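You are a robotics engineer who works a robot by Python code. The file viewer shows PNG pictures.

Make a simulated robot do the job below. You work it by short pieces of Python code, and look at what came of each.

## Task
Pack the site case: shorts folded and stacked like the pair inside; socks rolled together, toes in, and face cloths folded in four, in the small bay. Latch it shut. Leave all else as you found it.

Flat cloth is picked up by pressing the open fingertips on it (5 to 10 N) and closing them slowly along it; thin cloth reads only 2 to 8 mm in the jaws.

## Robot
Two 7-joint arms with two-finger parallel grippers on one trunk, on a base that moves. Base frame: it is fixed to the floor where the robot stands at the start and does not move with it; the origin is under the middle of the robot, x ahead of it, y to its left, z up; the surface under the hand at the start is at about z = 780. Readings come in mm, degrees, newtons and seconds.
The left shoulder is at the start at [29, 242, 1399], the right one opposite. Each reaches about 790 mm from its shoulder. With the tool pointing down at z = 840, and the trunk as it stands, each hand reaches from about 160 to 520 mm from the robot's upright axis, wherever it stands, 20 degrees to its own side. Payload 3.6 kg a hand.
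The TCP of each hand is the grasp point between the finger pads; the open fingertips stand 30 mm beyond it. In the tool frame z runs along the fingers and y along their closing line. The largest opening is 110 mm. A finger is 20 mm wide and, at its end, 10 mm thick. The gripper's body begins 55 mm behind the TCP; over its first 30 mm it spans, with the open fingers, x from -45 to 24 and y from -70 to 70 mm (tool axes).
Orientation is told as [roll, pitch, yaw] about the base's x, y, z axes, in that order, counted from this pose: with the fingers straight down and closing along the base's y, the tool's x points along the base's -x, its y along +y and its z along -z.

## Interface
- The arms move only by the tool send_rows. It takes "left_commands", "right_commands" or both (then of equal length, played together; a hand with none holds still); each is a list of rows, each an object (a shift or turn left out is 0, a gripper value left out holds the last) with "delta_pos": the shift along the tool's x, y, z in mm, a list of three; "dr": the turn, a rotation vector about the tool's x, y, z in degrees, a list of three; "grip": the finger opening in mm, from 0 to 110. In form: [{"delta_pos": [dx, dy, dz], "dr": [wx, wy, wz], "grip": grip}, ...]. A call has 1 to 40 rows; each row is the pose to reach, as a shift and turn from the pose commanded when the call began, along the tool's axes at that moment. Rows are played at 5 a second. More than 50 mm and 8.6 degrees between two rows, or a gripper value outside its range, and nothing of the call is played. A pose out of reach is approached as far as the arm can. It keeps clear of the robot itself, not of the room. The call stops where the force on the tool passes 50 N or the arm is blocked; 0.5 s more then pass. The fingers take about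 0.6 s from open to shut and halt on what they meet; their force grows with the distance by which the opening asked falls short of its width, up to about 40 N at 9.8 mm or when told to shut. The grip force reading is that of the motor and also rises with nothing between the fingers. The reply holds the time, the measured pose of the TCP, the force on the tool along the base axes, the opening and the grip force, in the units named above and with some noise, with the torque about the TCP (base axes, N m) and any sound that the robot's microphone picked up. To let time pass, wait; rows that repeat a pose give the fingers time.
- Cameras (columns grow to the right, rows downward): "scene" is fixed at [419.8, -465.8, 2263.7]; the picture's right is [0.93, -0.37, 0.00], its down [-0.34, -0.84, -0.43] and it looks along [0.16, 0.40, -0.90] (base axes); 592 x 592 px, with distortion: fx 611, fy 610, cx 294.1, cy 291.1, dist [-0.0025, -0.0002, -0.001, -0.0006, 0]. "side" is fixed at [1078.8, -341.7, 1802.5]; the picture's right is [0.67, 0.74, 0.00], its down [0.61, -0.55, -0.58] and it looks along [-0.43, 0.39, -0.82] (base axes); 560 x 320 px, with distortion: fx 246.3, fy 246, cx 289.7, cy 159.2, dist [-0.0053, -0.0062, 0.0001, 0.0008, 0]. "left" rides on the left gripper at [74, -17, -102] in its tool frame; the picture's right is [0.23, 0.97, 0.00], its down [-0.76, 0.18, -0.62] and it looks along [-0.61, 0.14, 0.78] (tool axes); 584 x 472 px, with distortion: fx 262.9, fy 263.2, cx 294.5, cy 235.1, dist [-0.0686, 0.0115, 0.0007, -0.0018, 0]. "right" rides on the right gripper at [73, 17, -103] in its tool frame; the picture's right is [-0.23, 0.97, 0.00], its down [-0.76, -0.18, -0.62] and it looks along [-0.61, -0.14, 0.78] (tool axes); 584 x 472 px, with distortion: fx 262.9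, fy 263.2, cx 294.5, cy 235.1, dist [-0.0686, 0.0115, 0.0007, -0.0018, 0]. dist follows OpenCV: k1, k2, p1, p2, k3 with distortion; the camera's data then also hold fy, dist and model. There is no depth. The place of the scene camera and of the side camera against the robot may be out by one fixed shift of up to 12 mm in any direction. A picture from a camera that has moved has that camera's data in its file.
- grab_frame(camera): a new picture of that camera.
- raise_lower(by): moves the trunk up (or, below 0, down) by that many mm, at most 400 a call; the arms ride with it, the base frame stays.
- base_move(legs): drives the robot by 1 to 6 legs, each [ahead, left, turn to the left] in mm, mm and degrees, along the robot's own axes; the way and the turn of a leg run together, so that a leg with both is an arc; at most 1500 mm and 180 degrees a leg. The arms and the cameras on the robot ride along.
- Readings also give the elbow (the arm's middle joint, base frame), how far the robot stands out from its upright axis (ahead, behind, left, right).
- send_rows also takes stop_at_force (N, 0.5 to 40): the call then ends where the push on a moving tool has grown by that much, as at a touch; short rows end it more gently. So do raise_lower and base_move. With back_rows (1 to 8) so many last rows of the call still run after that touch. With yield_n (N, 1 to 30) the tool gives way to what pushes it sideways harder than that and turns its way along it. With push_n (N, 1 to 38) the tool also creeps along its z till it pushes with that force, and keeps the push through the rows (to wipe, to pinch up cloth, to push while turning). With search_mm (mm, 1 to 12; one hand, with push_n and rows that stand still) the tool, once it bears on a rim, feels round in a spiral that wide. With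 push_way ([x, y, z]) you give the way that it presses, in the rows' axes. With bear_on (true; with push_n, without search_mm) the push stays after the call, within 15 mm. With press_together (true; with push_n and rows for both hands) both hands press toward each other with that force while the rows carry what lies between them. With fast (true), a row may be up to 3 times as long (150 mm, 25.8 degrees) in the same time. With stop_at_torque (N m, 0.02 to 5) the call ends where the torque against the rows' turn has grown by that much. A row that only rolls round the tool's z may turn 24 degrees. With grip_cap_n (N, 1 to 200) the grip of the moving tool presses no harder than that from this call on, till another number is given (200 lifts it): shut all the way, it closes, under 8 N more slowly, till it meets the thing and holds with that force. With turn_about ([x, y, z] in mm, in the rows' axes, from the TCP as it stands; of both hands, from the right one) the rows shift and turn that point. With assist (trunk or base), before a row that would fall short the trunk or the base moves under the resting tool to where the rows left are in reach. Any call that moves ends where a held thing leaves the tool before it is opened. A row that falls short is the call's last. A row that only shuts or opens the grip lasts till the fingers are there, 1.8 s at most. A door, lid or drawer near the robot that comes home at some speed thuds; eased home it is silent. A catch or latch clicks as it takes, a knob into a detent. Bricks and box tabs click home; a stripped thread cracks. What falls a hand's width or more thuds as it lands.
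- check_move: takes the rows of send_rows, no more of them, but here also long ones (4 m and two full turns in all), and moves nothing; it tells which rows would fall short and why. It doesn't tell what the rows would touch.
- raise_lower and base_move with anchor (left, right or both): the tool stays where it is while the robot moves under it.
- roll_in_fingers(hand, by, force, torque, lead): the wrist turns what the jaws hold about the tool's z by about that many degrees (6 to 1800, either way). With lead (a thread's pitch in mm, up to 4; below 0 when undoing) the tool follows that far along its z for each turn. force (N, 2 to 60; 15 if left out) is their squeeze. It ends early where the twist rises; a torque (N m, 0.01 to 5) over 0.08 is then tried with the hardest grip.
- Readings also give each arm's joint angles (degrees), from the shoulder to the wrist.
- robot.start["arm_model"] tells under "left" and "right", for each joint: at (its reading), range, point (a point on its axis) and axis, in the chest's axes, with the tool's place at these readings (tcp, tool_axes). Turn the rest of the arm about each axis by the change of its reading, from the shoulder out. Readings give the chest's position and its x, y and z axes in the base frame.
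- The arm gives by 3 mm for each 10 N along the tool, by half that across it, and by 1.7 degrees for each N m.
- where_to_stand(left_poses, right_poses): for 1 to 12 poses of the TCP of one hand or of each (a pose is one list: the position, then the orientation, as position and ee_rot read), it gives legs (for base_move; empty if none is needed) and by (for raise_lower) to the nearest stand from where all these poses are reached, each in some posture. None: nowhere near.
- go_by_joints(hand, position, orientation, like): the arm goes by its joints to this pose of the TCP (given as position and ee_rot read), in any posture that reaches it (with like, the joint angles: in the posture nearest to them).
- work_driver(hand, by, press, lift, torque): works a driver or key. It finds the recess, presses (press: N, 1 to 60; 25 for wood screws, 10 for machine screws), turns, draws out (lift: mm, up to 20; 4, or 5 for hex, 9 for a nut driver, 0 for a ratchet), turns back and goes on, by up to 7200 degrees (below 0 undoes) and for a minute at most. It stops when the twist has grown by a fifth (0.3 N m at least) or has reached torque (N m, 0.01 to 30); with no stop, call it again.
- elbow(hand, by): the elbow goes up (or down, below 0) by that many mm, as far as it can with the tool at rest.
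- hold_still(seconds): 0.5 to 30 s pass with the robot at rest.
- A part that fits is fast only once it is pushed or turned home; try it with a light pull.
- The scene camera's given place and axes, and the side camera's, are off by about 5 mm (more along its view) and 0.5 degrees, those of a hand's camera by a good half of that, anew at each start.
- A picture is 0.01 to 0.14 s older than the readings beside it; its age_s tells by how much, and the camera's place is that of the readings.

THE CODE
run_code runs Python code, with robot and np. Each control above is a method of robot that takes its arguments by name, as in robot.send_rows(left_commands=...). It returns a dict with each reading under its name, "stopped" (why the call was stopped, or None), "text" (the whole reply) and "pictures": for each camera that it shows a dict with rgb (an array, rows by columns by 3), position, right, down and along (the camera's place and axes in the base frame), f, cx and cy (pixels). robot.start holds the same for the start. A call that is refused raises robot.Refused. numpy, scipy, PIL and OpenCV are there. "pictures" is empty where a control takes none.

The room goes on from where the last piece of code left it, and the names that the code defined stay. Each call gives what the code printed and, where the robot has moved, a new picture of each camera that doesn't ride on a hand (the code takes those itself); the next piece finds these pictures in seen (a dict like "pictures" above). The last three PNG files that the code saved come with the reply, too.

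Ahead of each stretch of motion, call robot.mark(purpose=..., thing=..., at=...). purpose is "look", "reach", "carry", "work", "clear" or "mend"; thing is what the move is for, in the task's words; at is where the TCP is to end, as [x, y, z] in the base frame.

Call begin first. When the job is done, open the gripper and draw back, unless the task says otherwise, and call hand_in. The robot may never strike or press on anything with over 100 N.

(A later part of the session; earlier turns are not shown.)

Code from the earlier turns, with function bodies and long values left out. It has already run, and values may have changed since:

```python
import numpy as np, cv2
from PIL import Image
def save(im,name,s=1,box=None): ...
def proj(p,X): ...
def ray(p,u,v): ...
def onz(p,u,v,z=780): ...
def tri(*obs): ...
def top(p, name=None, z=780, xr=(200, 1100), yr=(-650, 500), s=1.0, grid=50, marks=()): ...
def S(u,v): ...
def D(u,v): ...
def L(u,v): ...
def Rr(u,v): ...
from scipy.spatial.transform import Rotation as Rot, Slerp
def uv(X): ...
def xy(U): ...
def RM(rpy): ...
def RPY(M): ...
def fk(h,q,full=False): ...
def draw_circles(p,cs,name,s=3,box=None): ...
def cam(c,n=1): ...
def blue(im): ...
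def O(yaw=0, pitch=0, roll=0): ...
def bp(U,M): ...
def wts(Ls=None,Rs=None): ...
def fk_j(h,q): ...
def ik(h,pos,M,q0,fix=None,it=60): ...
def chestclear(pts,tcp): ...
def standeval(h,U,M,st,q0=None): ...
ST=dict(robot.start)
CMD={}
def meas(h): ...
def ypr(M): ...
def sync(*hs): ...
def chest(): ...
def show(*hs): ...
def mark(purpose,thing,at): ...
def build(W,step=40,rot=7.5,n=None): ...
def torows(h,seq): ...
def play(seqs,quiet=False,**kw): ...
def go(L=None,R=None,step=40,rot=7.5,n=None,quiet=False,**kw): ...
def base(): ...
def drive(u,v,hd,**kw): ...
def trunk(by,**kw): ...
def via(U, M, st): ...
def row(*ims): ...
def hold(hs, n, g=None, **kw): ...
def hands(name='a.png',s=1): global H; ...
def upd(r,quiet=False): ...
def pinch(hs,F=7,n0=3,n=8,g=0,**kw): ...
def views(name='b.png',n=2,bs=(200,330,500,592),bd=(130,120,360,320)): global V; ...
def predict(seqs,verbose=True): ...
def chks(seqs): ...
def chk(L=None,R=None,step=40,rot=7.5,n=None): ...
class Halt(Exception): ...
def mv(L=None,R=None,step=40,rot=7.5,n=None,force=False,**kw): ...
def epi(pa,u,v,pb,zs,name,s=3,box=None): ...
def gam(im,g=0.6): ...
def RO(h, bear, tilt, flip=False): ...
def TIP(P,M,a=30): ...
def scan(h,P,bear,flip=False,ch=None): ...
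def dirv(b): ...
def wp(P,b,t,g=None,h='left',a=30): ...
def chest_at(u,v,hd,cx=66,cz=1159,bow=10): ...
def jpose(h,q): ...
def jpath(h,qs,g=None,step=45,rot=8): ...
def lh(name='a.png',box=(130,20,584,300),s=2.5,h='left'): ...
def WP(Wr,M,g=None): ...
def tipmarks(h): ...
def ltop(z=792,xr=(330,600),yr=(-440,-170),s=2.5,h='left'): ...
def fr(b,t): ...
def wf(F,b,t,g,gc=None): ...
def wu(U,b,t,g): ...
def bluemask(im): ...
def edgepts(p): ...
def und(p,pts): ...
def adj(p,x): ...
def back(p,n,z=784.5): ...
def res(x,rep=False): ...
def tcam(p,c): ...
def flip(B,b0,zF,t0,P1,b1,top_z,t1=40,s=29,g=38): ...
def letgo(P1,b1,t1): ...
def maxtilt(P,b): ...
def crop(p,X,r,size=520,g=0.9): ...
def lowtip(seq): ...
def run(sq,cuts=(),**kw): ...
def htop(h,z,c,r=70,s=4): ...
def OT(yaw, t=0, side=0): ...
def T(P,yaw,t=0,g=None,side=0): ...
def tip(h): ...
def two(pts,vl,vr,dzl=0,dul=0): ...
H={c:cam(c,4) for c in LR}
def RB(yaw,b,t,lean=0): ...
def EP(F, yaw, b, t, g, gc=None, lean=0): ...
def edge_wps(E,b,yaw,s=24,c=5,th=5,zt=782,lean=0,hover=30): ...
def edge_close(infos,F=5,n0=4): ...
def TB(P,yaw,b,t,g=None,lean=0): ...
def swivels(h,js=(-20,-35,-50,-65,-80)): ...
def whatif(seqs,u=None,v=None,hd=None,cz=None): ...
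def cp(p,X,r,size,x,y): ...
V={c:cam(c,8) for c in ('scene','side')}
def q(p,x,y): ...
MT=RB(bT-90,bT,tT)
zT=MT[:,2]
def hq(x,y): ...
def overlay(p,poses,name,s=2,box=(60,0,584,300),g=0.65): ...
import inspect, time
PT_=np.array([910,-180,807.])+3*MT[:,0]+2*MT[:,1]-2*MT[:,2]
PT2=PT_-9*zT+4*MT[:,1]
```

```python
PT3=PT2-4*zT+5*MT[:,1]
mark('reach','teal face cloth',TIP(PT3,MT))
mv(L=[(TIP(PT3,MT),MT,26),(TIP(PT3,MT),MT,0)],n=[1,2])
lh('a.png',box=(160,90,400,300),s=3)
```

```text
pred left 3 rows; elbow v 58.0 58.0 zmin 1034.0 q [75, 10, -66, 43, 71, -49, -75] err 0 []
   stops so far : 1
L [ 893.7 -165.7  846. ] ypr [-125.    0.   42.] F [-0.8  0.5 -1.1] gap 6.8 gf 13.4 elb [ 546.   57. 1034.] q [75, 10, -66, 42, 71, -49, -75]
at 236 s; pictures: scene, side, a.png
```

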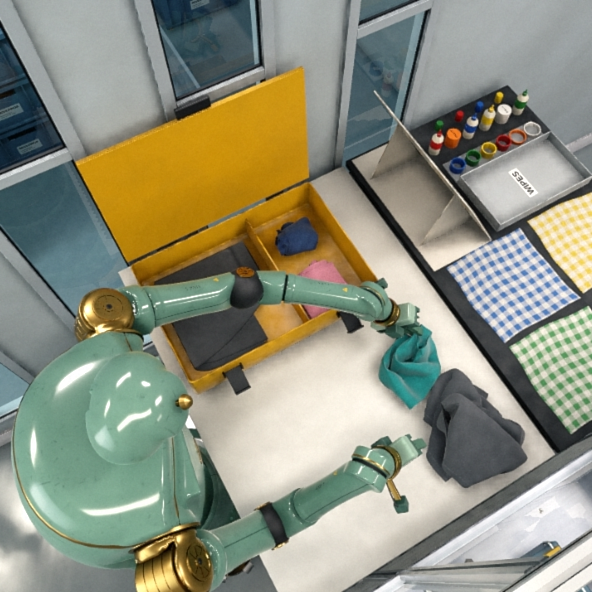

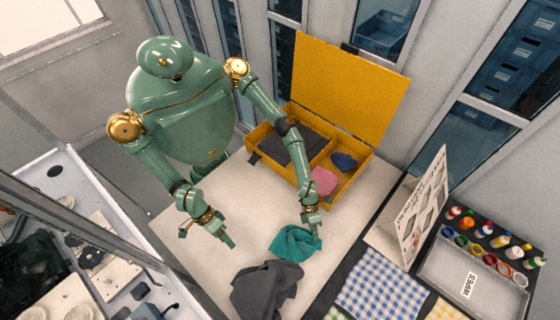

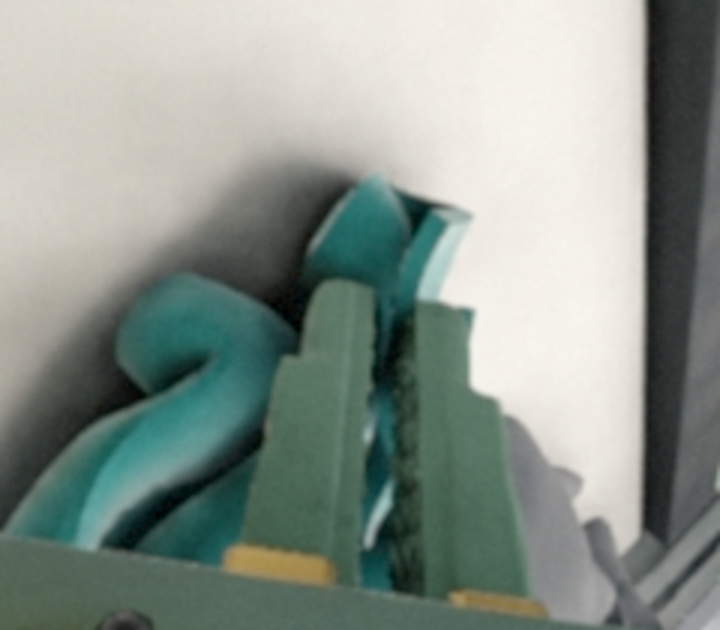

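```python
print(base(),chest())
for tgt,t in [((700,-190,1180),60),((680,-190,1180),70),((720,-190,1180),50)]:
    W=[(TIP(PT3+np.array([-25,0,90]),MT),MT,None),T((820,-190,1040),-110,45),T(tgt,-90,t)]
    print(tgt,t); chk(L=W)
```

```text
(np.float64(143.5492160337334), np.float64(-157.19778171494835), np.float64(-7.900000000000001)) (array([ 205.03023022, -168.30880754, 1159.1       ]), array([[ 0.9752364 ,  0.13871231,  0.172431  ],
       [-0.1365434 ,  0.99038321, -0.02410915],
       [-0.1741    ,  0.        ,  0.9847    ]]))
(700, -190, 1180) 60
  pred left 12 rows; elbow v 74.0 108.0 zmin 1042.0 q [109, 16, -74, 112, 101, -146, 55] err 0 []
(680, -190, 1180) 70
  pred left 12 rows; elbow v 74.0 108.0 zmin 1042.0 q [108, 15, -77, 120, 100, -157, 68] err 0 []
(720, -190, 1180) 50
  pred left 12 rows; elbow v 74.0 108.0 zmin 1042.0 q [110, 15, -70, 102, 105, -140, 44] err 0 []
at 236 s; pictures: scene, side
```

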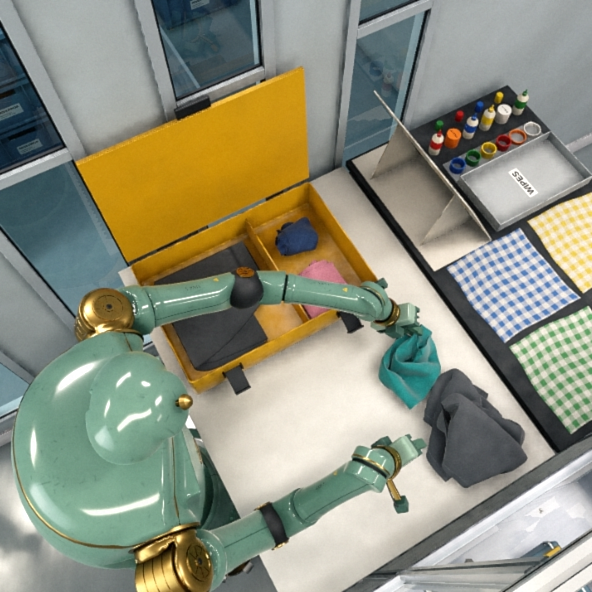

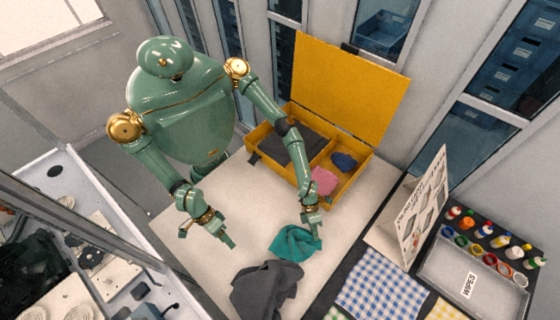

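```python
W=[(TIP(PT3+np.array([-25,0,90]),MT),MT,None),T((820,-190,1040),-110,45),T((720,-190,1180),-90,50)]
mark('carry','teal face cloth',W[-1][0])
mv(L=W)
hands('a.png')
V['scene']=cam('scene',2);V['side']=cam('side',2)
save(row(crop(V['scene'],(720,-190,1030),260,700),crop(V['side'],(720,-190,1030),260,700)),'b.png')
```

```text
pred left 12 rows; elbow v 74.0 108.0 zmin 1042.0 q [110, 15, -70, 102, 105, -140, 44] err 0 []
   stops so far : 1
L [ 697.1 -190.6 1196.8] ypr [-90.  -0.  50.] F [-1.6  0.  -0.5] gap 6.5 gf 13.1 elb [ 563.   81. 1222.] q [111, 15, -72, 102, 105, -138, 44]
at 241 s; pictures: scene, side, a.png, b.png
```

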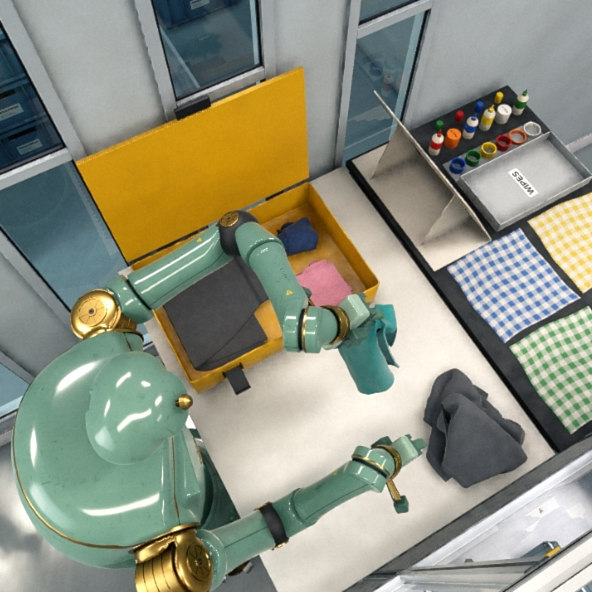

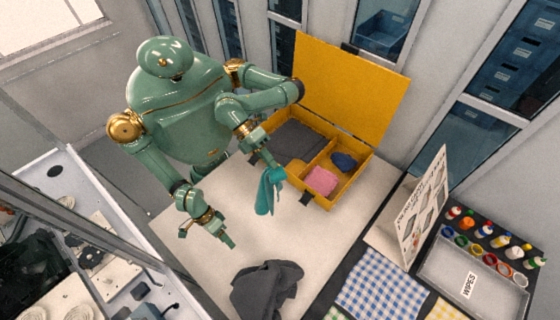

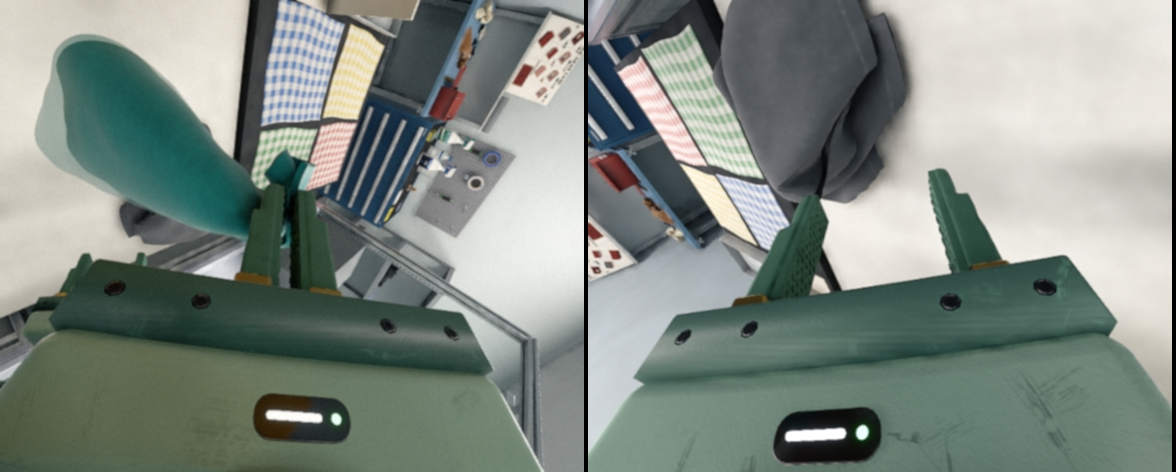

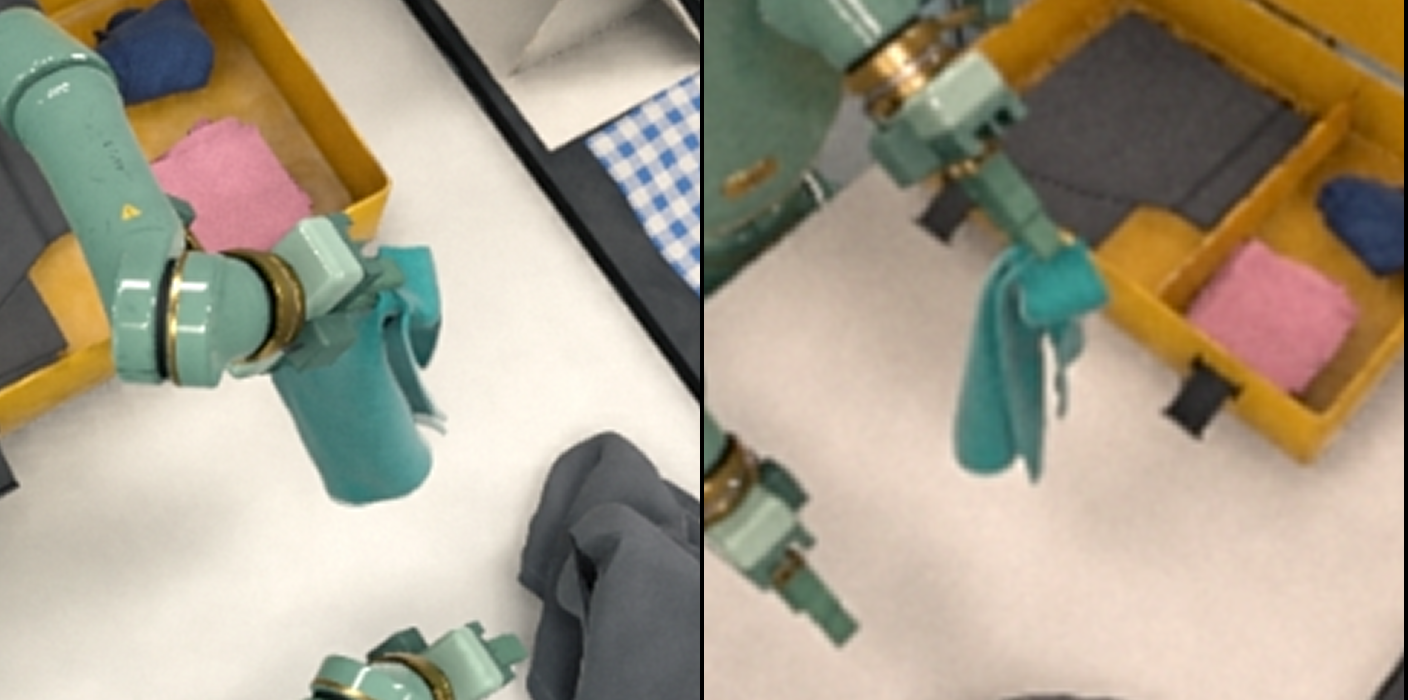

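```python
V['scene']=cam('scene',6);V['side']=cam('side',8);H['left']=cam('left',2)
save(gam(V['scene']['rgb'],0.8),'a.png',9,(325,285,425,405))
save(gam(V['side']['rgb'],0.8),'b.png',13,(240,145,305,228))
save(gam(H['left']['rgb'],0.7),'c.png',3,(20,20,380,300))
```

```text
at 243 s; pictures: a.png, b.png, c.png
```

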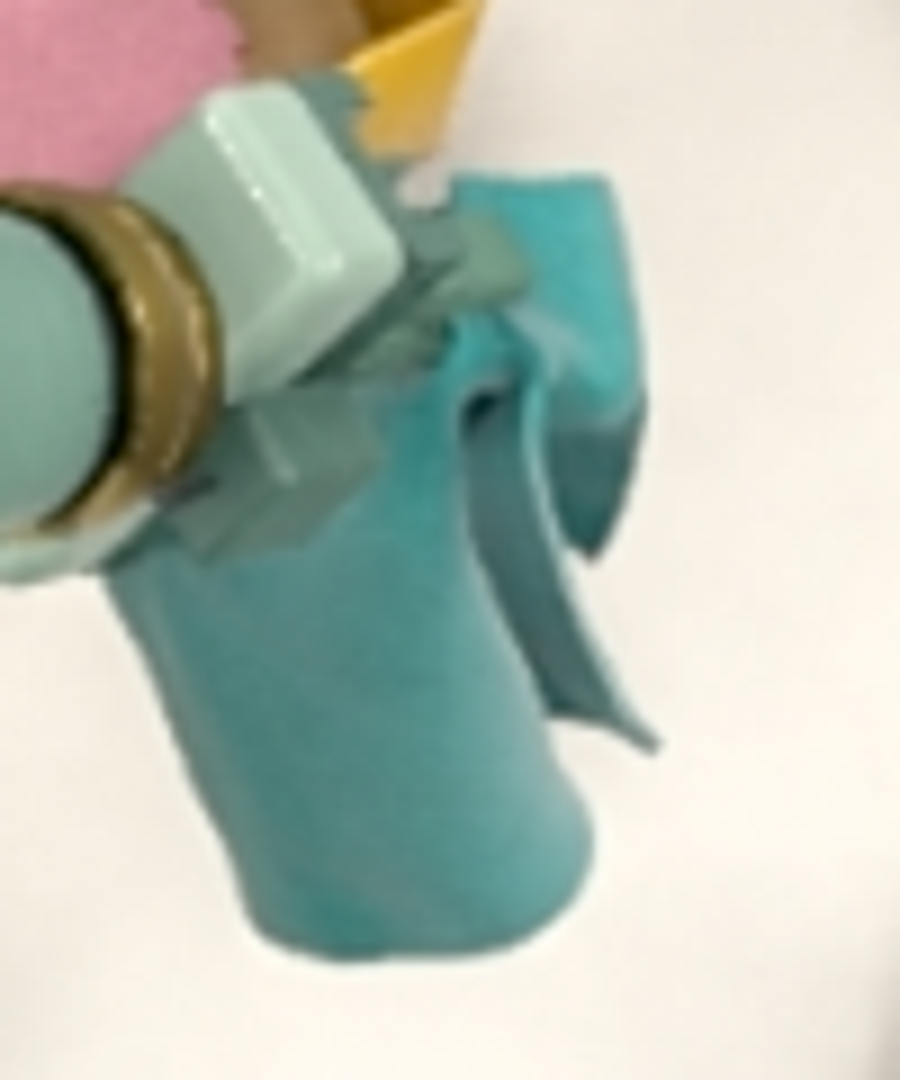

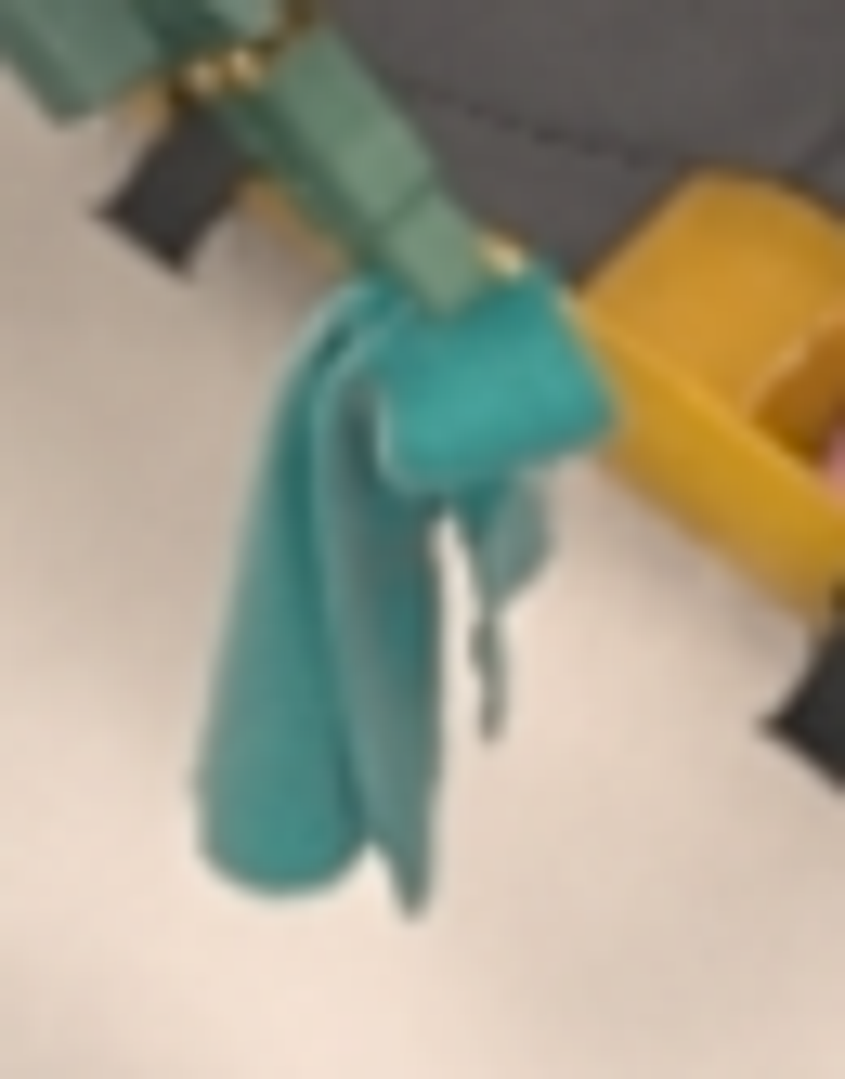

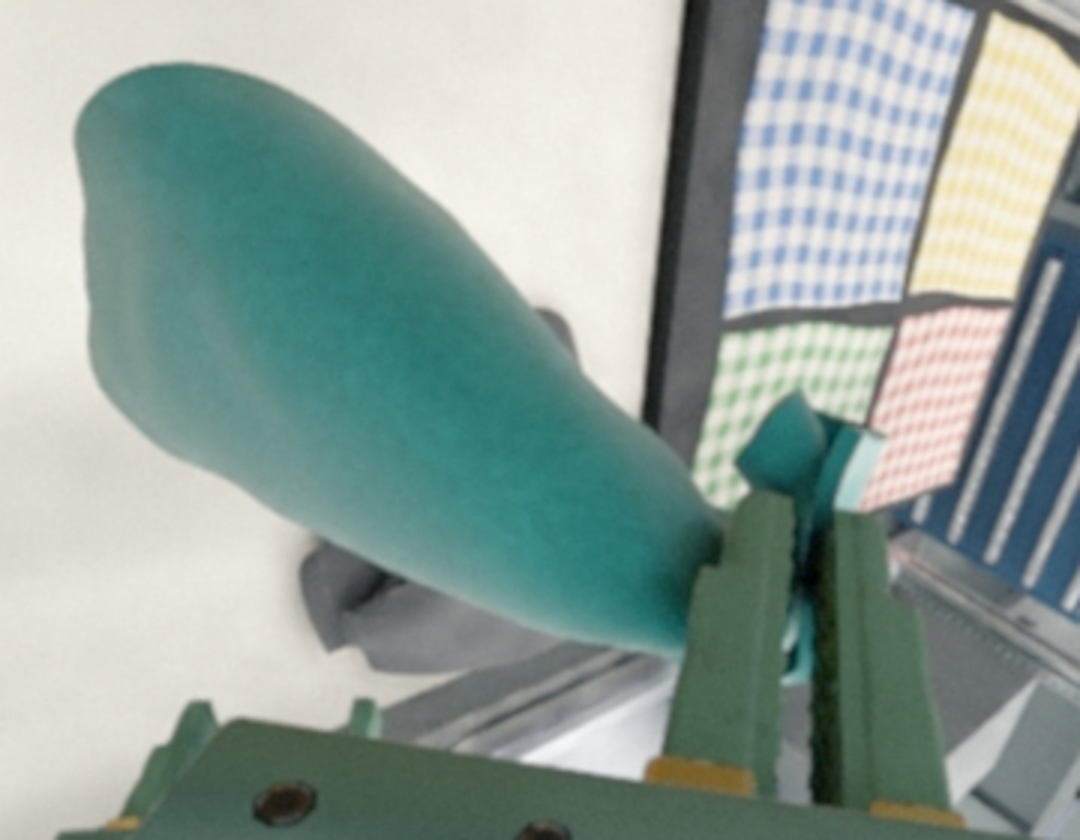

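```python
S=V['scene'];D=V['side']
sa=lambda x,y:(S,325+x/9-0.5,285+y/9-0.5)
sd=lambda x,y:(D,240+x/13-0.5,145+y/13-0.5)
print('A',tri(sa(660,748),sd(412,915)))
print('B?',tri(sa(592,562),sd(490,742)))
print('B2?',tri(sa(592,562),sd(500,600)))
print('tipcorner',tri(sa(455,180),sd(535,262)))
print('low',tri(sa(605,180),sd(615,415)))
print('r',tri(sa(545,430),sd(390,480)))
print('notch',tri(sa(548,715),sd(375,845)))
print('rootedge',tri(sa(535,400),sd(320,420)))
print('cone bottom',tri(sa(590,850),sd(290,890)),tri(sa(430,955),sd(205,840)))
# epipolar lines of scene points in the side picture
from PIL import ImageDraw
im=Image.fromarray(gam(D['rgb'],0.8)).crop((240,145,305,228)).resize((65*13,83*13),Image.BICUBIC); dr=ImageDraw.Draw(im)
for (x,y),c in [((660,748),'red'),((592,562),'yellow'),((548,715),'blue'),((570,570),'magenta'),((535,400),'white'),((590,850),'orange'),((250,920),'green')]:
    _,u_,v_=sa(x,y)
    for z in range(860,1200,20):
        X=onz(S,u_,v_,z); q=proj(D,X); px=(q[0]+0.5-240)*13; py=(q[1]+0.5-145)*13
        dr.ellipse((px-3,py-3,px+3,py+3),fill=c)
        if z%40==0: dr.text((px+4,py),str(z),fill=c)
im.save('b.png')
```

```text
A (array([ 761.46178447, -265.56267468,  984.41959449]), [array([-0.2, -0.6]), array([-0.3,  0.3])])
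B? (array([ 758.88875228, -228.07859703, 1029.64833435]), [array([-0.2, -0.5]), array([-0.2,  0.2])])
B2? (array([ 748.33584716, -224.93551799, 1073.52241173]), [array([-2.3, -6.7]), array([-3.3,  2.9])])
tipcorner (array([ 734.08696403, -175.04026084, 1175.76482377]), [array([-0.1, -0.3]), array([-0.1,  0.1])])
low (array([ 769.11584138, -185.8894556 , 1156.96536486]), [array([-0. , -0.1]), array([-0.,  0.])])
r (array([ 731.5881656 , -224.97663855, 1137.03307102]), [array([0.2, 0.5]), array([ 0.3, -0.2])])
notch (array([ 740.6753856 , -251.75196893,  987.02099114]), [array([0.9, 1.9]), array([ 0.9, -0.9])])
rootedge (array([ 722.06069091, -231.06039095, 1168.58596714]), [array([1.1, 2.7]), array([ 1.3, -1.3])])
cone bottom (array([ 731.75432648, -280.73626032,  986.20555653]), [array([0.1, 0.1]), array([ 0.1, -0.1])]) (array([ 691.77902261, -278.31119276,  956.65672095]), [array([0.1, 0.2]), array([ 0.1, -0.1])])
at 243 s; pictures: b.png
```

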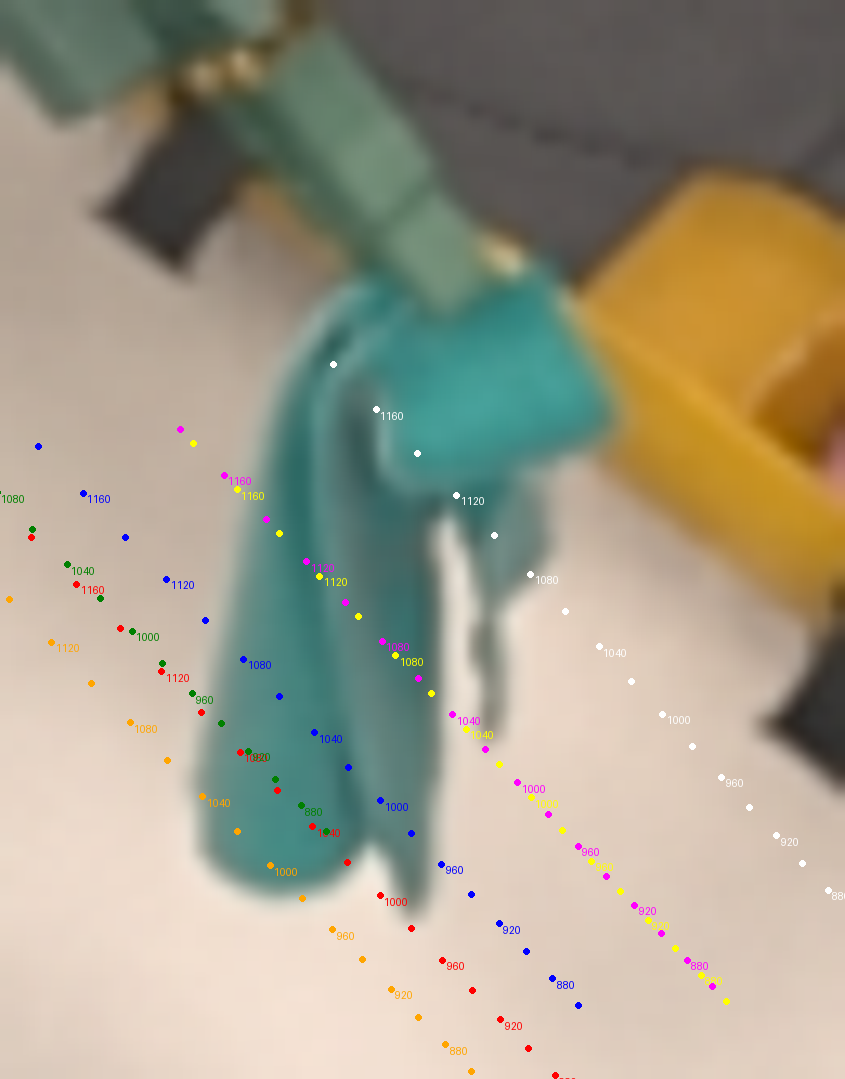

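```python
def Rz(a):
    a=np.radians(a); return np.array([[np.cos(a),-np.sin(a),0],[np.sin(a),np.cos(a),0],[0,0,1]])
def FM(b,dn=0,roll=0):
    # fingers point to bearing b, dn deg below level, camera (tool x) down; roll about tool z
    z=np.array([np.cos(np.radians(b))*np.cos(np.radians(dn)),np.sin(np.radians(b))*np.cos(np.radians(dn)),-np.sin(np.radians(dn))])
    x=np.array([0,0,-1.]); x=x-z*(x@z); x/=np.linalg.norm(x); y=np.cross(z,x)
    M=np.stack([x,y,z],1); r=np.radians(roll)
    return M@np.array([[np.cos(r),-np.sin(r),0],[np.sin(r),np.cos(r),0],[0,0,1]])
G0=np.array([720,-190,1180.]); ML0=OT(-90,50)
print(tip('left'))
for rot,G1,b,dn in [(-75,(720,-150,1180),65,10),(-90,(720,-150,1180),55,10),(-90,(740,-170,1180),55,20),(-90,(760,-190,1180),55,0)]:
    G1=np.array(G1,float); Rr=Rz(rot)
    f=lambda X:G1+Rr@(np.array(X,float)-G0)
    Ft=f((737,-251,1002)); MR=FM(b,dn)
    print(rot,G1,b,dn,'A',f((761,-266,984)).round(),'Ft',Ft.round())
    L=[(TIP((G0+G1)/2,Rz(rot/2)@ML0),Rz(rot/2)@ML0,None),(TIP(G1,Rr@ML0),Rr@ML0,None),(TIP(G1,Rr@ML0),Rr@ML0,None)]
    R=[(TIP(Ft-110*MR[:,2],MR),MR,40),(TIP(Ft-70*MR[:,2],MR),MR,40),(TIP(Ft,MR),MR,40)]
    try: chk(L=L,R=R)
    except Exception as e: print('ERR',e)
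```

```text
[ 720.00933688 -190.53194112 1177.47632054]
-75 [ 720. -150. 1180.] 65 10 A [ 657. -209.  984.] Ft [ 665. -182. 1002.]
  pred left 19 rows; elbow v 87.0 158.0 zmin 1099.0 q [84, 26, -30, 94, 122, -114, -63] err 0 []
  pred right 19 rows; elbow v -414.0 -316.0 zmin 899.0 q [33, -23, 16, 111, 164, 131, 69] err 163 []
  check: right hand would fall short: row 10, 11, 12, 13, 14, 15, 16, 17, 18, 19 (row 10: the arm would meet the robot's body; short by 8.0 mm and 6.0 degrees; another posture of the arm reaches the last pose; with assist the robot looks for a place from which the rows are in reach)
-90 [ 720. -150. 1180.] 55 10 A [ 644. -191.  984.] Ft [ 659. -167. 1002.]
  pred left 20 rows; elbow v 89.0 152.0 zmin 1099.0 q [87, 24, -29, 81, 135, -121, -77] err 0 []
  pred right 20 rows; elbow v -403.0 -304.0 zmin 880.0 q [23, -23, 4, 120, 164, 113, 86] err 188 []
  check: right hand would fall short: row 9, 10, 11, 12, 13, 14, 15, 16, 17, 18, 19, 20 (row 9: the arm would meet the robot's body; short by 8.0 mm and 5.0 degrees; another posture of the arm reaches the last pose; with assist the robot looks for a place from which the rows are in reach)
-90 [ 740. -170. 1180.] 55 20 A [ 664. -211.  984.] Ft [ 679. -187. 1002.]
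  pred left 19 rows; elbow v 90.0 139.0 zmin 1104.0 q [89, 19, -30, 74, 131, -121, -80] err 0 []
  pred right 19 rows; elbow v -413.0 -309.0 zmin 899.0 q [31, -23, 2, 114, 164, 118, 91] err 97 []
  check: right hand would fall short: row 10, 11, 12, 13, 14, 15, 16, 17, 18, 19 (row 10: the arm would meet the robot's body; short by 9.0 mm and 7.0 degrees; another posture of the arm reaches the last pose; with assist the robot looks for a place from which the rows are in reach)
-90 [ 760. -190. 1180.] 55 0 A [ 684. -231.  984.] Ft [ 699. -207. 1002.]
  pred left 21 rows; elbow v 88.0 127.0 zmin 1108.0 q [91, 15, -31, 65, 128, -120, -85] err 0 []
  pred right 21 rows; elbow v -401.0 -320.0 zmin 895.0 q [35, -23, 28, 113, 164, 123, 67] err 254 ['wrist-wall']
  check: right hand would fall short: row 8, 9, 10, 11, 12, 13, 14, 15, 16, 17, 18, 19, 20, 21 (row 8: the arm would meet the robot's body; short by 9.0 mm and 7.0 degrees; another posture of the arm reaches the last pose; with assist the robot looks for a place from which the rows are in reach)
at 243 s; pictures: scene, side
```

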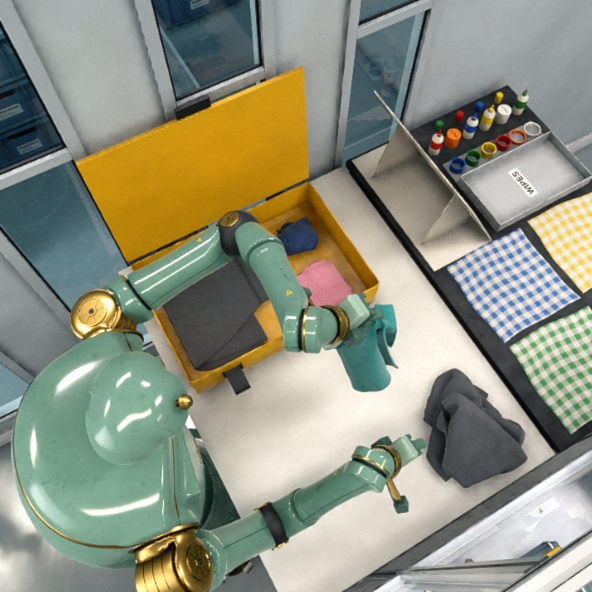

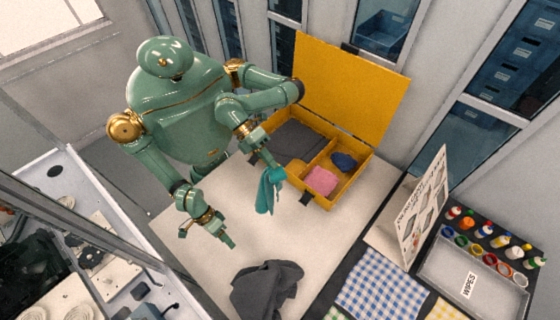

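```python
am=robot.start['arm_model']
for h in ['left','right']:
    print(h, {k:(v if k!='joints' else None) for k,v in am[h].items()} if isinstance(am[h],dict) else None)
    for j in am[h]['joints']: print('  ',j)
import dis
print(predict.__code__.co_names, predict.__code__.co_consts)
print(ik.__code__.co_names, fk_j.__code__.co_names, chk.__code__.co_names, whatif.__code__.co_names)
print(type(ST), ST.keys())
```

```text
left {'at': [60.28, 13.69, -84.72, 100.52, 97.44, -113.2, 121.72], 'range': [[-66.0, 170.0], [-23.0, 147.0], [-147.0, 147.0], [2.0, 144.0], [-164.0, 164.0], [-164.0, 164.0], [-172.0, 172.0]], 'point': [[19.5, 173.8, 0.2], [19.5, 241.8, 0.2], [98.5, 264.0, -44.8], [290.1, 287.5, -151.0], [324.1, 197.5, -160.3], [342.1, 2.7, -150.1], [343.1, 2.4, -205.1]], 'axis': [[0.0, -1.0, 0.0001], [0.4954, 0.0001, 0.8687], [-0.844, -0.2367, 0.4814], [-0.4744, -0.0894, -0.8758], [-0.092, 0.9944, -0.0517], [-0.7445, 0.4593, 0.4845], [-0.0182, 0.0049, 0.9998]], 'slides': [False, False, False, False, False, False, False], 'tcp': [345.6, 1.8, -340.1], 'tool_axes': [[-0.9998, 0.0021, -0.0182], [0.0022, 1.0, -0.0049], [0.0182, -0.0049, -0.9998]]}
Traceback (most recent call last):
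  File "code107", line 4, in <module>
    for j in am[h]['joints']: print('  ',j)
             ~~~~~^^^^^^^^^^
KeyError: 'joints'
at 243 s; pictures: none, as the robot has not moved
```

```python
import linecache
def trypose(h,wps,q0=None,steps=10):
    c,Rc=chest(); q=np.array(ST[h+'_joint angles'],float) if q0 is None else np.array(q0,float)
    p0,M0=CMD[h][0],CMD[h][1]; worst=0; ev=0; qs=[]
    for p,M,_ in wps:
        rv=Rot.from_matrix(M0.T@M).as_rotvec()
        for s in np.linspace(0,1,steps+1)[1:]:
            q,e,pts=ik(h,Rc.T@(p0+(p-p0)*s-c),Rc.T@(M0@Rot.from_rotvec(rv*s).as_matrix()),q,it=25); worst=max(worst,e); ev=min(ev,(c+Rc@pts[3])[1]); qs.append(q.copy())
        p0,M0=p,M
    return q.round().astype(int),round(worst),round(ev),(c+Rc@pts[3]).round(),(c+Rc@pts[5]).round()
print(type(CMD['right']),len(CMD['right']))
for Ft in [np.array([690,-230,990.]),np.array([740,-260,960.])]:
  for dn in (0,20,35,50):
    for b in (0,15,30,45,60):
        MR=FM(b,dn)
        print(Ft,dn,b,trypose('right',[(TIP(Ft-70*MR[:,2],MR),MR,40),(TIP(Ft,MR),MR,40)]))
```

```text
<class 'tuple'> 2
[ 690. -230.  990.] 0 0 (array([  2, -23, -25, 115, 137,  30, 172]), 47, -370, array([ 196., -276.,  873.]), array([ 466., -243.,  972.]))
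[ 690. -230.  990.] 0 15 (array([ 11, -10, -26, 119, 163,  40, 166]), 47, -409, array([ 231., -348.,  851.]), array([ 477., -287.,  990.]))
[ 690. -230.  990.] 0 30 (array([ 25,  15, -35, 120, 164,  39, 172]), 192, -520, array([ 283., -486.,  866.]), array([ 496., -339.,  996.]))
[ 690. -230.  990.] 0 45 (array([ 25, -23,  22, 122, 164, 110,  77]), 277, -391, array([ 306., -314.,  881.]), array([ 497., -481., 1021.]))
[ 690. -230.  990.] 0 60 (array([ 39, -23,  36, 108, 164, 136,  55]), 206, -397, array([ 368., -328.,  911.]), array([ 545., -532., 1016.]))
[ 690. -230.  990.] 20 0 (array([ 18, -22, -32, 119, 124,  79, 167]), 0, -376, array([ 270., -289.,  878.]), array([ 483., -230., 1065.]))
[ 690. -230.  990.] 20 15 (array([ 17, -23, -22, 123, 148,  79, 144]), 0, -383, array([ 269., -288.,  878.]), array([ 490., -284., 1065.]))
[ 690. -230.  990.] 20 30 (array([ 21, -23, -10, 122, 164,  90, 122]), 18, -390, array([ 290., -296.,  881.]), array([ 511., -335., 1064.]))
[ 690. -230.  990.] 20 45 (array([ 28, -23,   4, 117, 164, 110,  96]), 87, -396, array([ 325., -308.,  892.]), array([ 541., -399., 1062.]))
[ 690. -230.  990.] 20 60 (array([ 38, -23,  15, 107, 164, 130,  74]), 74, -402, array([ 366., -319.,  913.]), array([ 583., -439., 1064.]))
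[ 690. -230.  990.] 35 0 (array([ 33, -19, -33, 116, 118, 113, 158]), 0, -382, array([ 341., -316.,  898.]), array([ 510., -230., 1116.]))
[ 690. -230.  990.] 35 15 (array([ 29, -23, -22, 119, 133, 109, 138]), 0, -388, array([ 327., -296.,  898.]), array([ 516., -277., 1116.]))
[ 690. -230.  990.] 35 30 (array([ 32, -23, -12, 119, 146, 116, 119]), 0, -394, array([ 339., -302.,  902.]), array([ 534., -320., 1116.]))
[ 690. -230.  990.] 35 45 (array([ 37, -23,  -3, 114, 154, 126, 100]), 5, -400, array([ 361., -310.,  913.]), array([ 563., -358., 1116.]))
[ 690. -230.  990.] 35 60 (array([ 43, -23,   5, 105, 154, 140,  78]), 2, -407, array([ 388., -317.,  931.]), array([ 600., -386., 1116.]))
[ 690. -230.  990.] 50 0 (array([ 46, -18, -30, 108, 110, 143, 143]), 115, -387, array([ 394., -327.,  933.]), array([ 548., -230., 1158.]))
[ 690. -230.  990.] 50 15 (array([ 42, -23, -20, 110, 117, 138, 125]), 279, -393, array([ 380., -304.,  930.]), array([ 553., -267., 1158.]))
[ 690. -230.  990.] 50 30 (array([ 45, -17, -18, 110, 133, 140, 116]), 5, -430, array([ 395., -339.,  929.]), array([ 567., -301., 1158.]))
[ 690. -230.  990.] 50 45 (array([ 47, -17, -11, 106, 139, 145,  97]), 1, -438, array([ 404., -342.,  937.]), array([ 590., -330., 1158.]))
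[ 690. -230.  990.] 50 60 (array([ 51, -14,  -8,  99, 147, 150,  83]), 0, -449, array([ 420., -362.,  948.]), array([ 619., -352., 1158.]))
[ 740. -260.  960.] 0 0 (array([ 11, -23, -16, 105, 148,  25, 172]), 27, -369, array([ 240., -287.,  872.]), array([ 519., -271.,  950.]))
[ 740. -260.  960.] 0 15 (array([ 19,  -3, -24, 108, 164,  32, 172]), 87, -470, array([ 270., -394.,  853.]), array([ 527., -317.,  961.]))
[ 740. -260.  960.] 0 30 (array([ 32,  20, -37, 107, 164,  27, 172]), 279, -536, array([ 312., -518.,  888.]), array([ 545., -367.,  969.]))
[ 740. -260.  960.] 0 45 (array([ 40, -23,  41, 109, 164, 116,  62]), 278, -390, array([ 369., -330.,  911.]), array([ 528., -552., 1007.]))
[ 740. -260.  960.] 0 60 (array([ 51, -23,  50,  90, 164, 133,  45]), 166, -396, array([ 411., -339.,  945.]), array([ 596., -559.,  980.]))
[ 740. -260.  960.] 20 0 (array([ 21, -23, -21, 110, 135,  67, 167]), 0, -375, array([ 289., -293.,  883.]), array([ 533., -260., 1035.]))
[ 740. -260.  960.] 20 15 (array([ 22, -23, -11, 112, 159,  71, 140]), 0, -382, array([ 294., -297.,  883.]), array([ 540., -314., 1035.]))
[ 740. -260.  960.] 20 30 (array([ 27, -23,   2, 111, 164,  87, 112]), 83, -388, array([ 318., -306.,  889.]), array([ 558., -380., 1033.]))
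[ 740. -260.  960.] 20 45 (array([ 37, -23,  18, 104, 164, 109,  85]), 115, -395, array([ 361., -319.,  909.]), array([ 586., -449., 1037.]))
[ 740. -260.  960.] 20 60 (array([ 47, -23,  27,  91, 164, 126,  65]), 68, -400, array([ 400., -329.,  938.]), array([ 631., -474., 1036.]))
[ 740. -260.  960.] 35 0 (array([ 33, -22, -21, 107, 128,  97, 158]), 0, -380, array([ 341., -306.,  902.]), array([ 560., -260., 1086.]))
[ 740. -260.  960.] 35 15 (array([ 32, -23, -12, 109, 143,  98, 137]), 0, -386, array([ 341., -303.,  903.]), array([ 566., -307., 1086.]))
[ 740. -260.  960.] 35 30 (array([ 36, -23,  -3, 107, 154, 105, 116]), 0, -392, array([ 357., -309.,  911.]), array([ 584., -350., 1086.]))
[ 740. -260.  960.] 35 45 (array([ 42, -23,   6, 101, 159, 117,  95]), 1, -398, array([ 382., -317.,  926.]), array([ 613., -388., 1086.]))
[ 740. -260.  960.] 35 60 (array([ 50, -23,  15,  90, 157, 131,  73]), 3, -403, array([ 411., -325.,  950.]), array([ 650., -416., 1086.]))
[ 740. -260.  960.] 50 0 (array([ 44, -23, -18,  99, 119, 121, 146]), 0, -385, array([ 388., -307.,  936.]), array([ 599., -260., 1128.]))
[ 740. -260.  960.] 50 15 (array([ 44, -23, -11, 100, 129, 122, 129]), 0, -391, array([ 388., -310.,  935.]), array([ 603., -297., 1128.]))
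[ 740. -260.  960.] 50 30 (array([ 46, -23,  -4,  99, 136, 126, 110]), 0, -396, array([ 397., -314.,  941.]), array([ 618., -331., 1128.]))
[ 740. -260.  960.] 50 45 (array([ 50, -23,   3,  94, 139, 133,  90]), 1, -400, array([ 412., -320.,  954.]), array([ 640., -360., 1128.]))
[ 740. -260.  960.] 50 60 (array([ 56, -23,  10,  85, 136, 143,  68]), 1, -407, array([ 431., -326.,  974.]), array([ 669., -383., 1128.]))
at 243 s; pictures: none, as the robot has not moved
```

```python
for rot,G1,b,dn in [(-75,(760,-265,1170),62,40),(-80,(750,-265,1170),58,35),(-80,(740,-280,1170),58,35)]:
    G1=np.array(G1,float); Rr=Rz(rot)
    f=lambda X:G1+Rr@(np.array(X,float)-G0)
    Ft=f((737,-251,1000)); MR=FM(b,dn)
    print(rot,G1,b,dn,'A',f((761,-266,984)).round(),'Ft',Ft.round())
    L=[(TIP((G0+G1)/2,Rz(rot/2)@ML0),Rz(rot/2)@ML0,None),(TIP(G1,Rr@ML0),Rr@ML0,None),(TIP(G1,Rr@ML0),Rr@ML0,None)]
    R=[(TIP(Ft-120*MR[:,2],MR),MR,30),(TIP(Ft-75*MR[:,2],MR),MR,30),(TIP(Ft,MR),MR,30)]
    try: chk(L=L,R=R)
    except Exception as e: print('ERR',e)
```

```text
-75 [ 760. -265. 1170.] 62 40 A [ 697. -324.  974.] Ft [ 705. -297.  990.]
  pred left 16 rows; elbow v 59.0 96.0 zmin 1115.0 q [89, 9, -36, 74, 106, -105, -72] err 0 []
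  pred right 16 rows; elbow v -515.0 -385.0 zmin 911.0 q [50, -11, 6, 98, 157, 148, 73] err 18 []
  check: right hand would fall short: row 8, 9, 10, 11 (row 8: joint 5, 6 at its end (1 is at the shoulder); short by 6.0 mm and 6.0 degrees; another posture of the arm reaches the last pose; with assist the robot looks for a place from which the rows are in reach)
-80 [ 750. -265. 1170.] 58 35 A [ 682. -319.  974.] Ft [ 693. -292.  990.]
  pred left 17 rows; elbow v 57.0 98.0 zmin 1112.0 q [89, 9, -35, 73, 110, -107, -75] err 0 []
  pred right 17 rows; elbow v -505.0 -358.0 zmin 907.0 q [45, -16, 9, 105, 156, 145, 75] err 9 []
  check: right hand would fall short: row 9, 10 (row 9: joint 5, 6 at its end (1 is at the shoulder); short by 5.0 mm and 6.0 degrees; another posture of the arm reaches the last pose; with assist the robot looks for a place from which the rows are in reach)
-80 [ 740. -280. 1170.] 58 35 A [ 672. -334.  974.] Ft [ 683. -307.  990.]
  pred left 17 rows; elbow v 50.0 94.0 zmin 1113.0 q [89, 8, -36, 75, 109, -106, -74] err 0 []
  pred right 17 rows; elbow v -515.0 -371.0 zmin 906.0 q [44, -13, 10, 108, 157, 148, 73] err 29 []
  check: right hand would fall short: row 7, 8, 9, 10, 11, 12 (row 7: joint 5, 6 at its end (1 is at the shoulder); short by 5.0 mm and 3.0 degrees; another posture of the arm reaches the last pose; with assist the robot looks for a place from which the rows are in reach)
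at 243 s; pictures: scene, side
```

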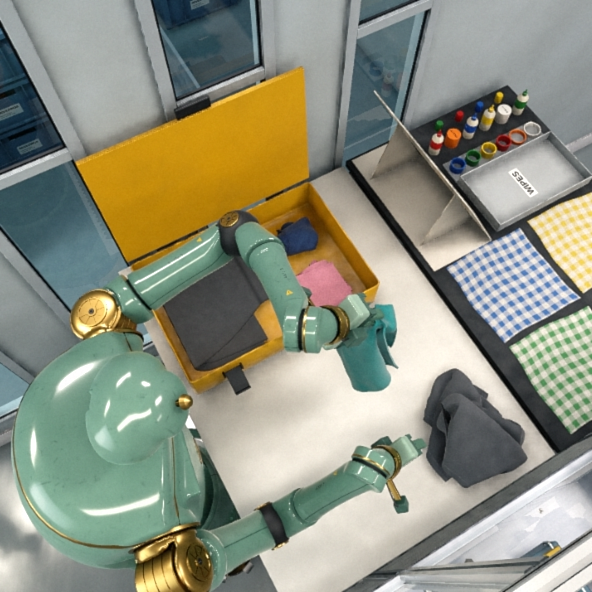

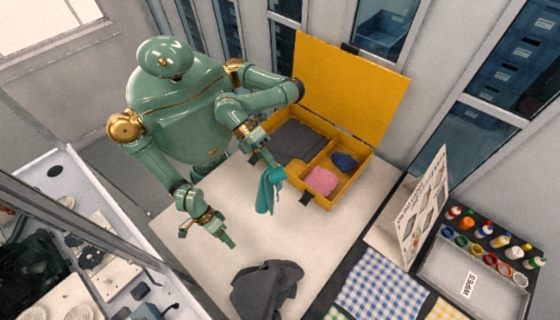

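```python
rot,G1,b,dn=-90,np.array([765,-275,1155.]),50,35
Rr=Rz(rot); f=lambda X:G1+Rr@(np.array(X,float)-G0)
Ft=f((737,-251,1000)); MR=FM(b,dn); print(f((761,-266,984)).round(),Ft.round())
L=[(TIP((G0+G1)/2+np.array([0,15,0]),Rz(rot/2)@ML0),Rz(rot/2)@ML0,None),(TIP(G1,Rr@ML0),Rr@ML0,None)]
Mh=Rot.from_matrix(CMD['right'][1]); Mm=(Mh*Rot.from_rotvec(0.5*(Mh.inv()*Rot.from_matrix(MR)).as_rotvec())).as_matrix()
Ph=TIP(Ft-70*MR[:,2],MR)
R=[((CMD['right'][0]+Ph)/2+np.array([0,-5,0]),Mm,45),(Ph,MR,32)]
chk(L=L+[L[-1]],R=R+[(TIP(Ft,MR),MR,32)])
mark('reach','teal face cloth',Ph)
mv(L=L,R=R)
hands('a.png')
V['scene']=cam('scene',3);V['side']=cam('side',3)
save(row(crop(V['scene'],Ft,150,700),crop(V['side'],Ft,150,700)),'b.png')
```

```text
[ 689. -316.  959.] [ 704. -292.  975.]
  pred left 14 rows; elbow v 32.0 107.0 zmin 1104.0 q [92, 4, -33, 57, 116, -110, -92] err 0 []
  pred right 14 rows; elbow v -406.0 -321.0 zmin 902.0 q [43, -23, 13, 108, 150, 138, 76] err 4 []
  pred left 12 rows; elbow v 32.0 107.0 zmin 1103.0 q [92, 4, -33, 57, 116, -110, -92] err 0 []
  pred right 12 rows; elbow v -406.0 -360.0 zmin 902.0 q [45, -16, 14, 116, 137, 164, 63] err 0 []
   stops so far : 1
L [ 765.4 -252.7 1172.2] ypr [180.   0.  50.] F [ 0.1  1.3 -1.3] gap 6.5 gf 12.3 elb [ 568.   34. 1136.] q [92, 5, -34, 57, 116, -109, -92]
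R [ 650.5 -355.1 1032.7] ypr [50. 55.  0.] F [-0.7 -1.1 -0.2] gap 31.9 gf 0.1 elb [ 394. -373.  920.] q [44, -13, 12, 117, 145, 159, 70]
at 249 s; pictures: scene, side, a.png, b.png
```

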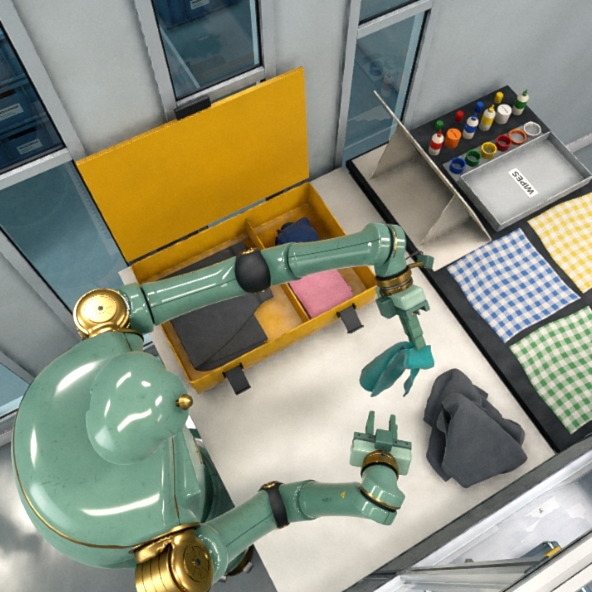

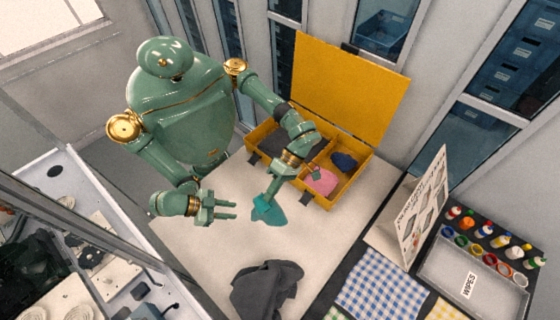

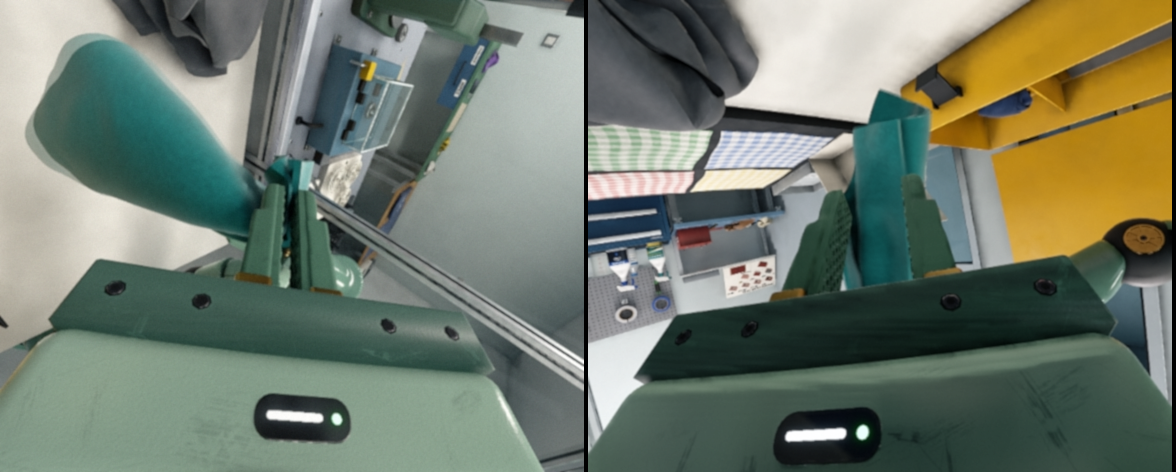

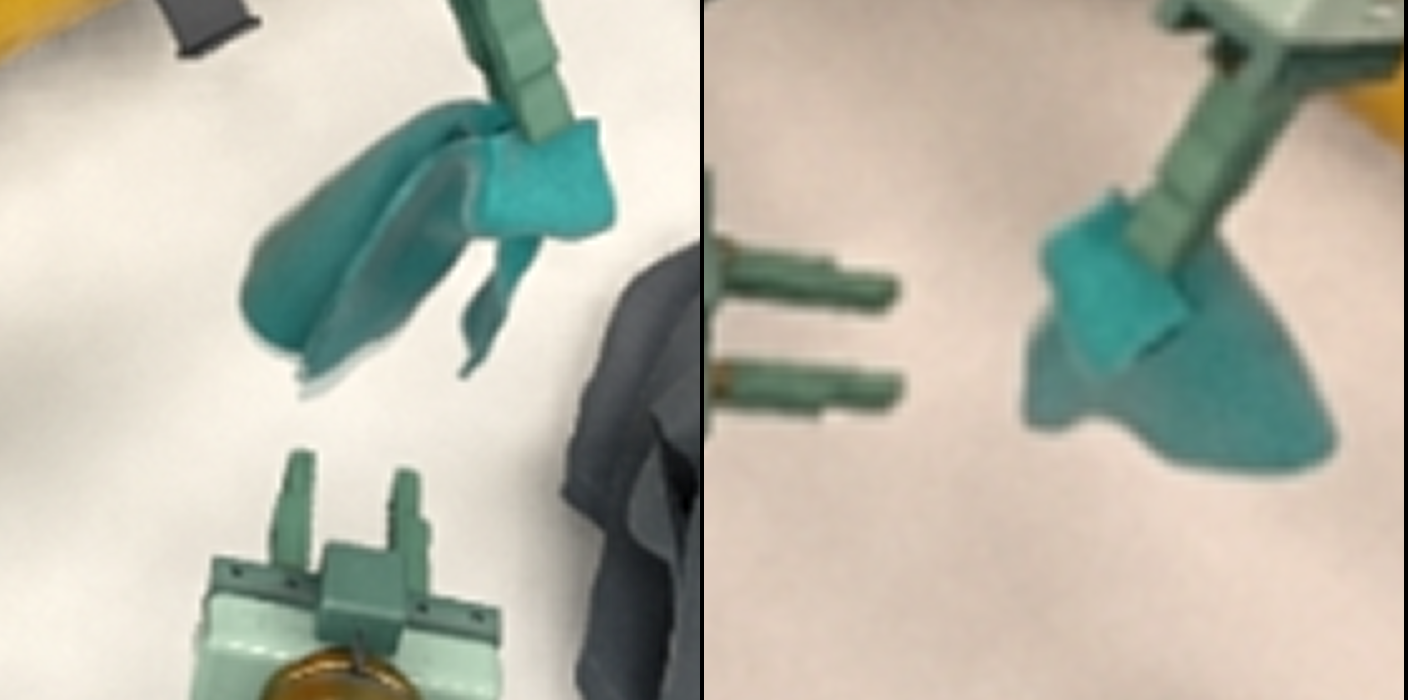

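```python
time.sleep(1.0)
V['scene']=cam('scene',4);H['right']=cam('right',2);V['side']=cam('side',4)
save(gam(V['scene']['rgb'],0.8),'a.png',9,(340,330,440,430))
overlay(H['right'],[(TIP(Ft,MR),MR,32)],'c.png',s=4,box=(190,60,420,300),g=0.55)
print(proj(V['scene'],f((761,-266,984))),proj(H['right'],f((761,-266,984))))
```

```text
[380.79388337 405.80061606] [275.07613442 123.00662871]
at 250 s; pictures: a.png, c.png
```

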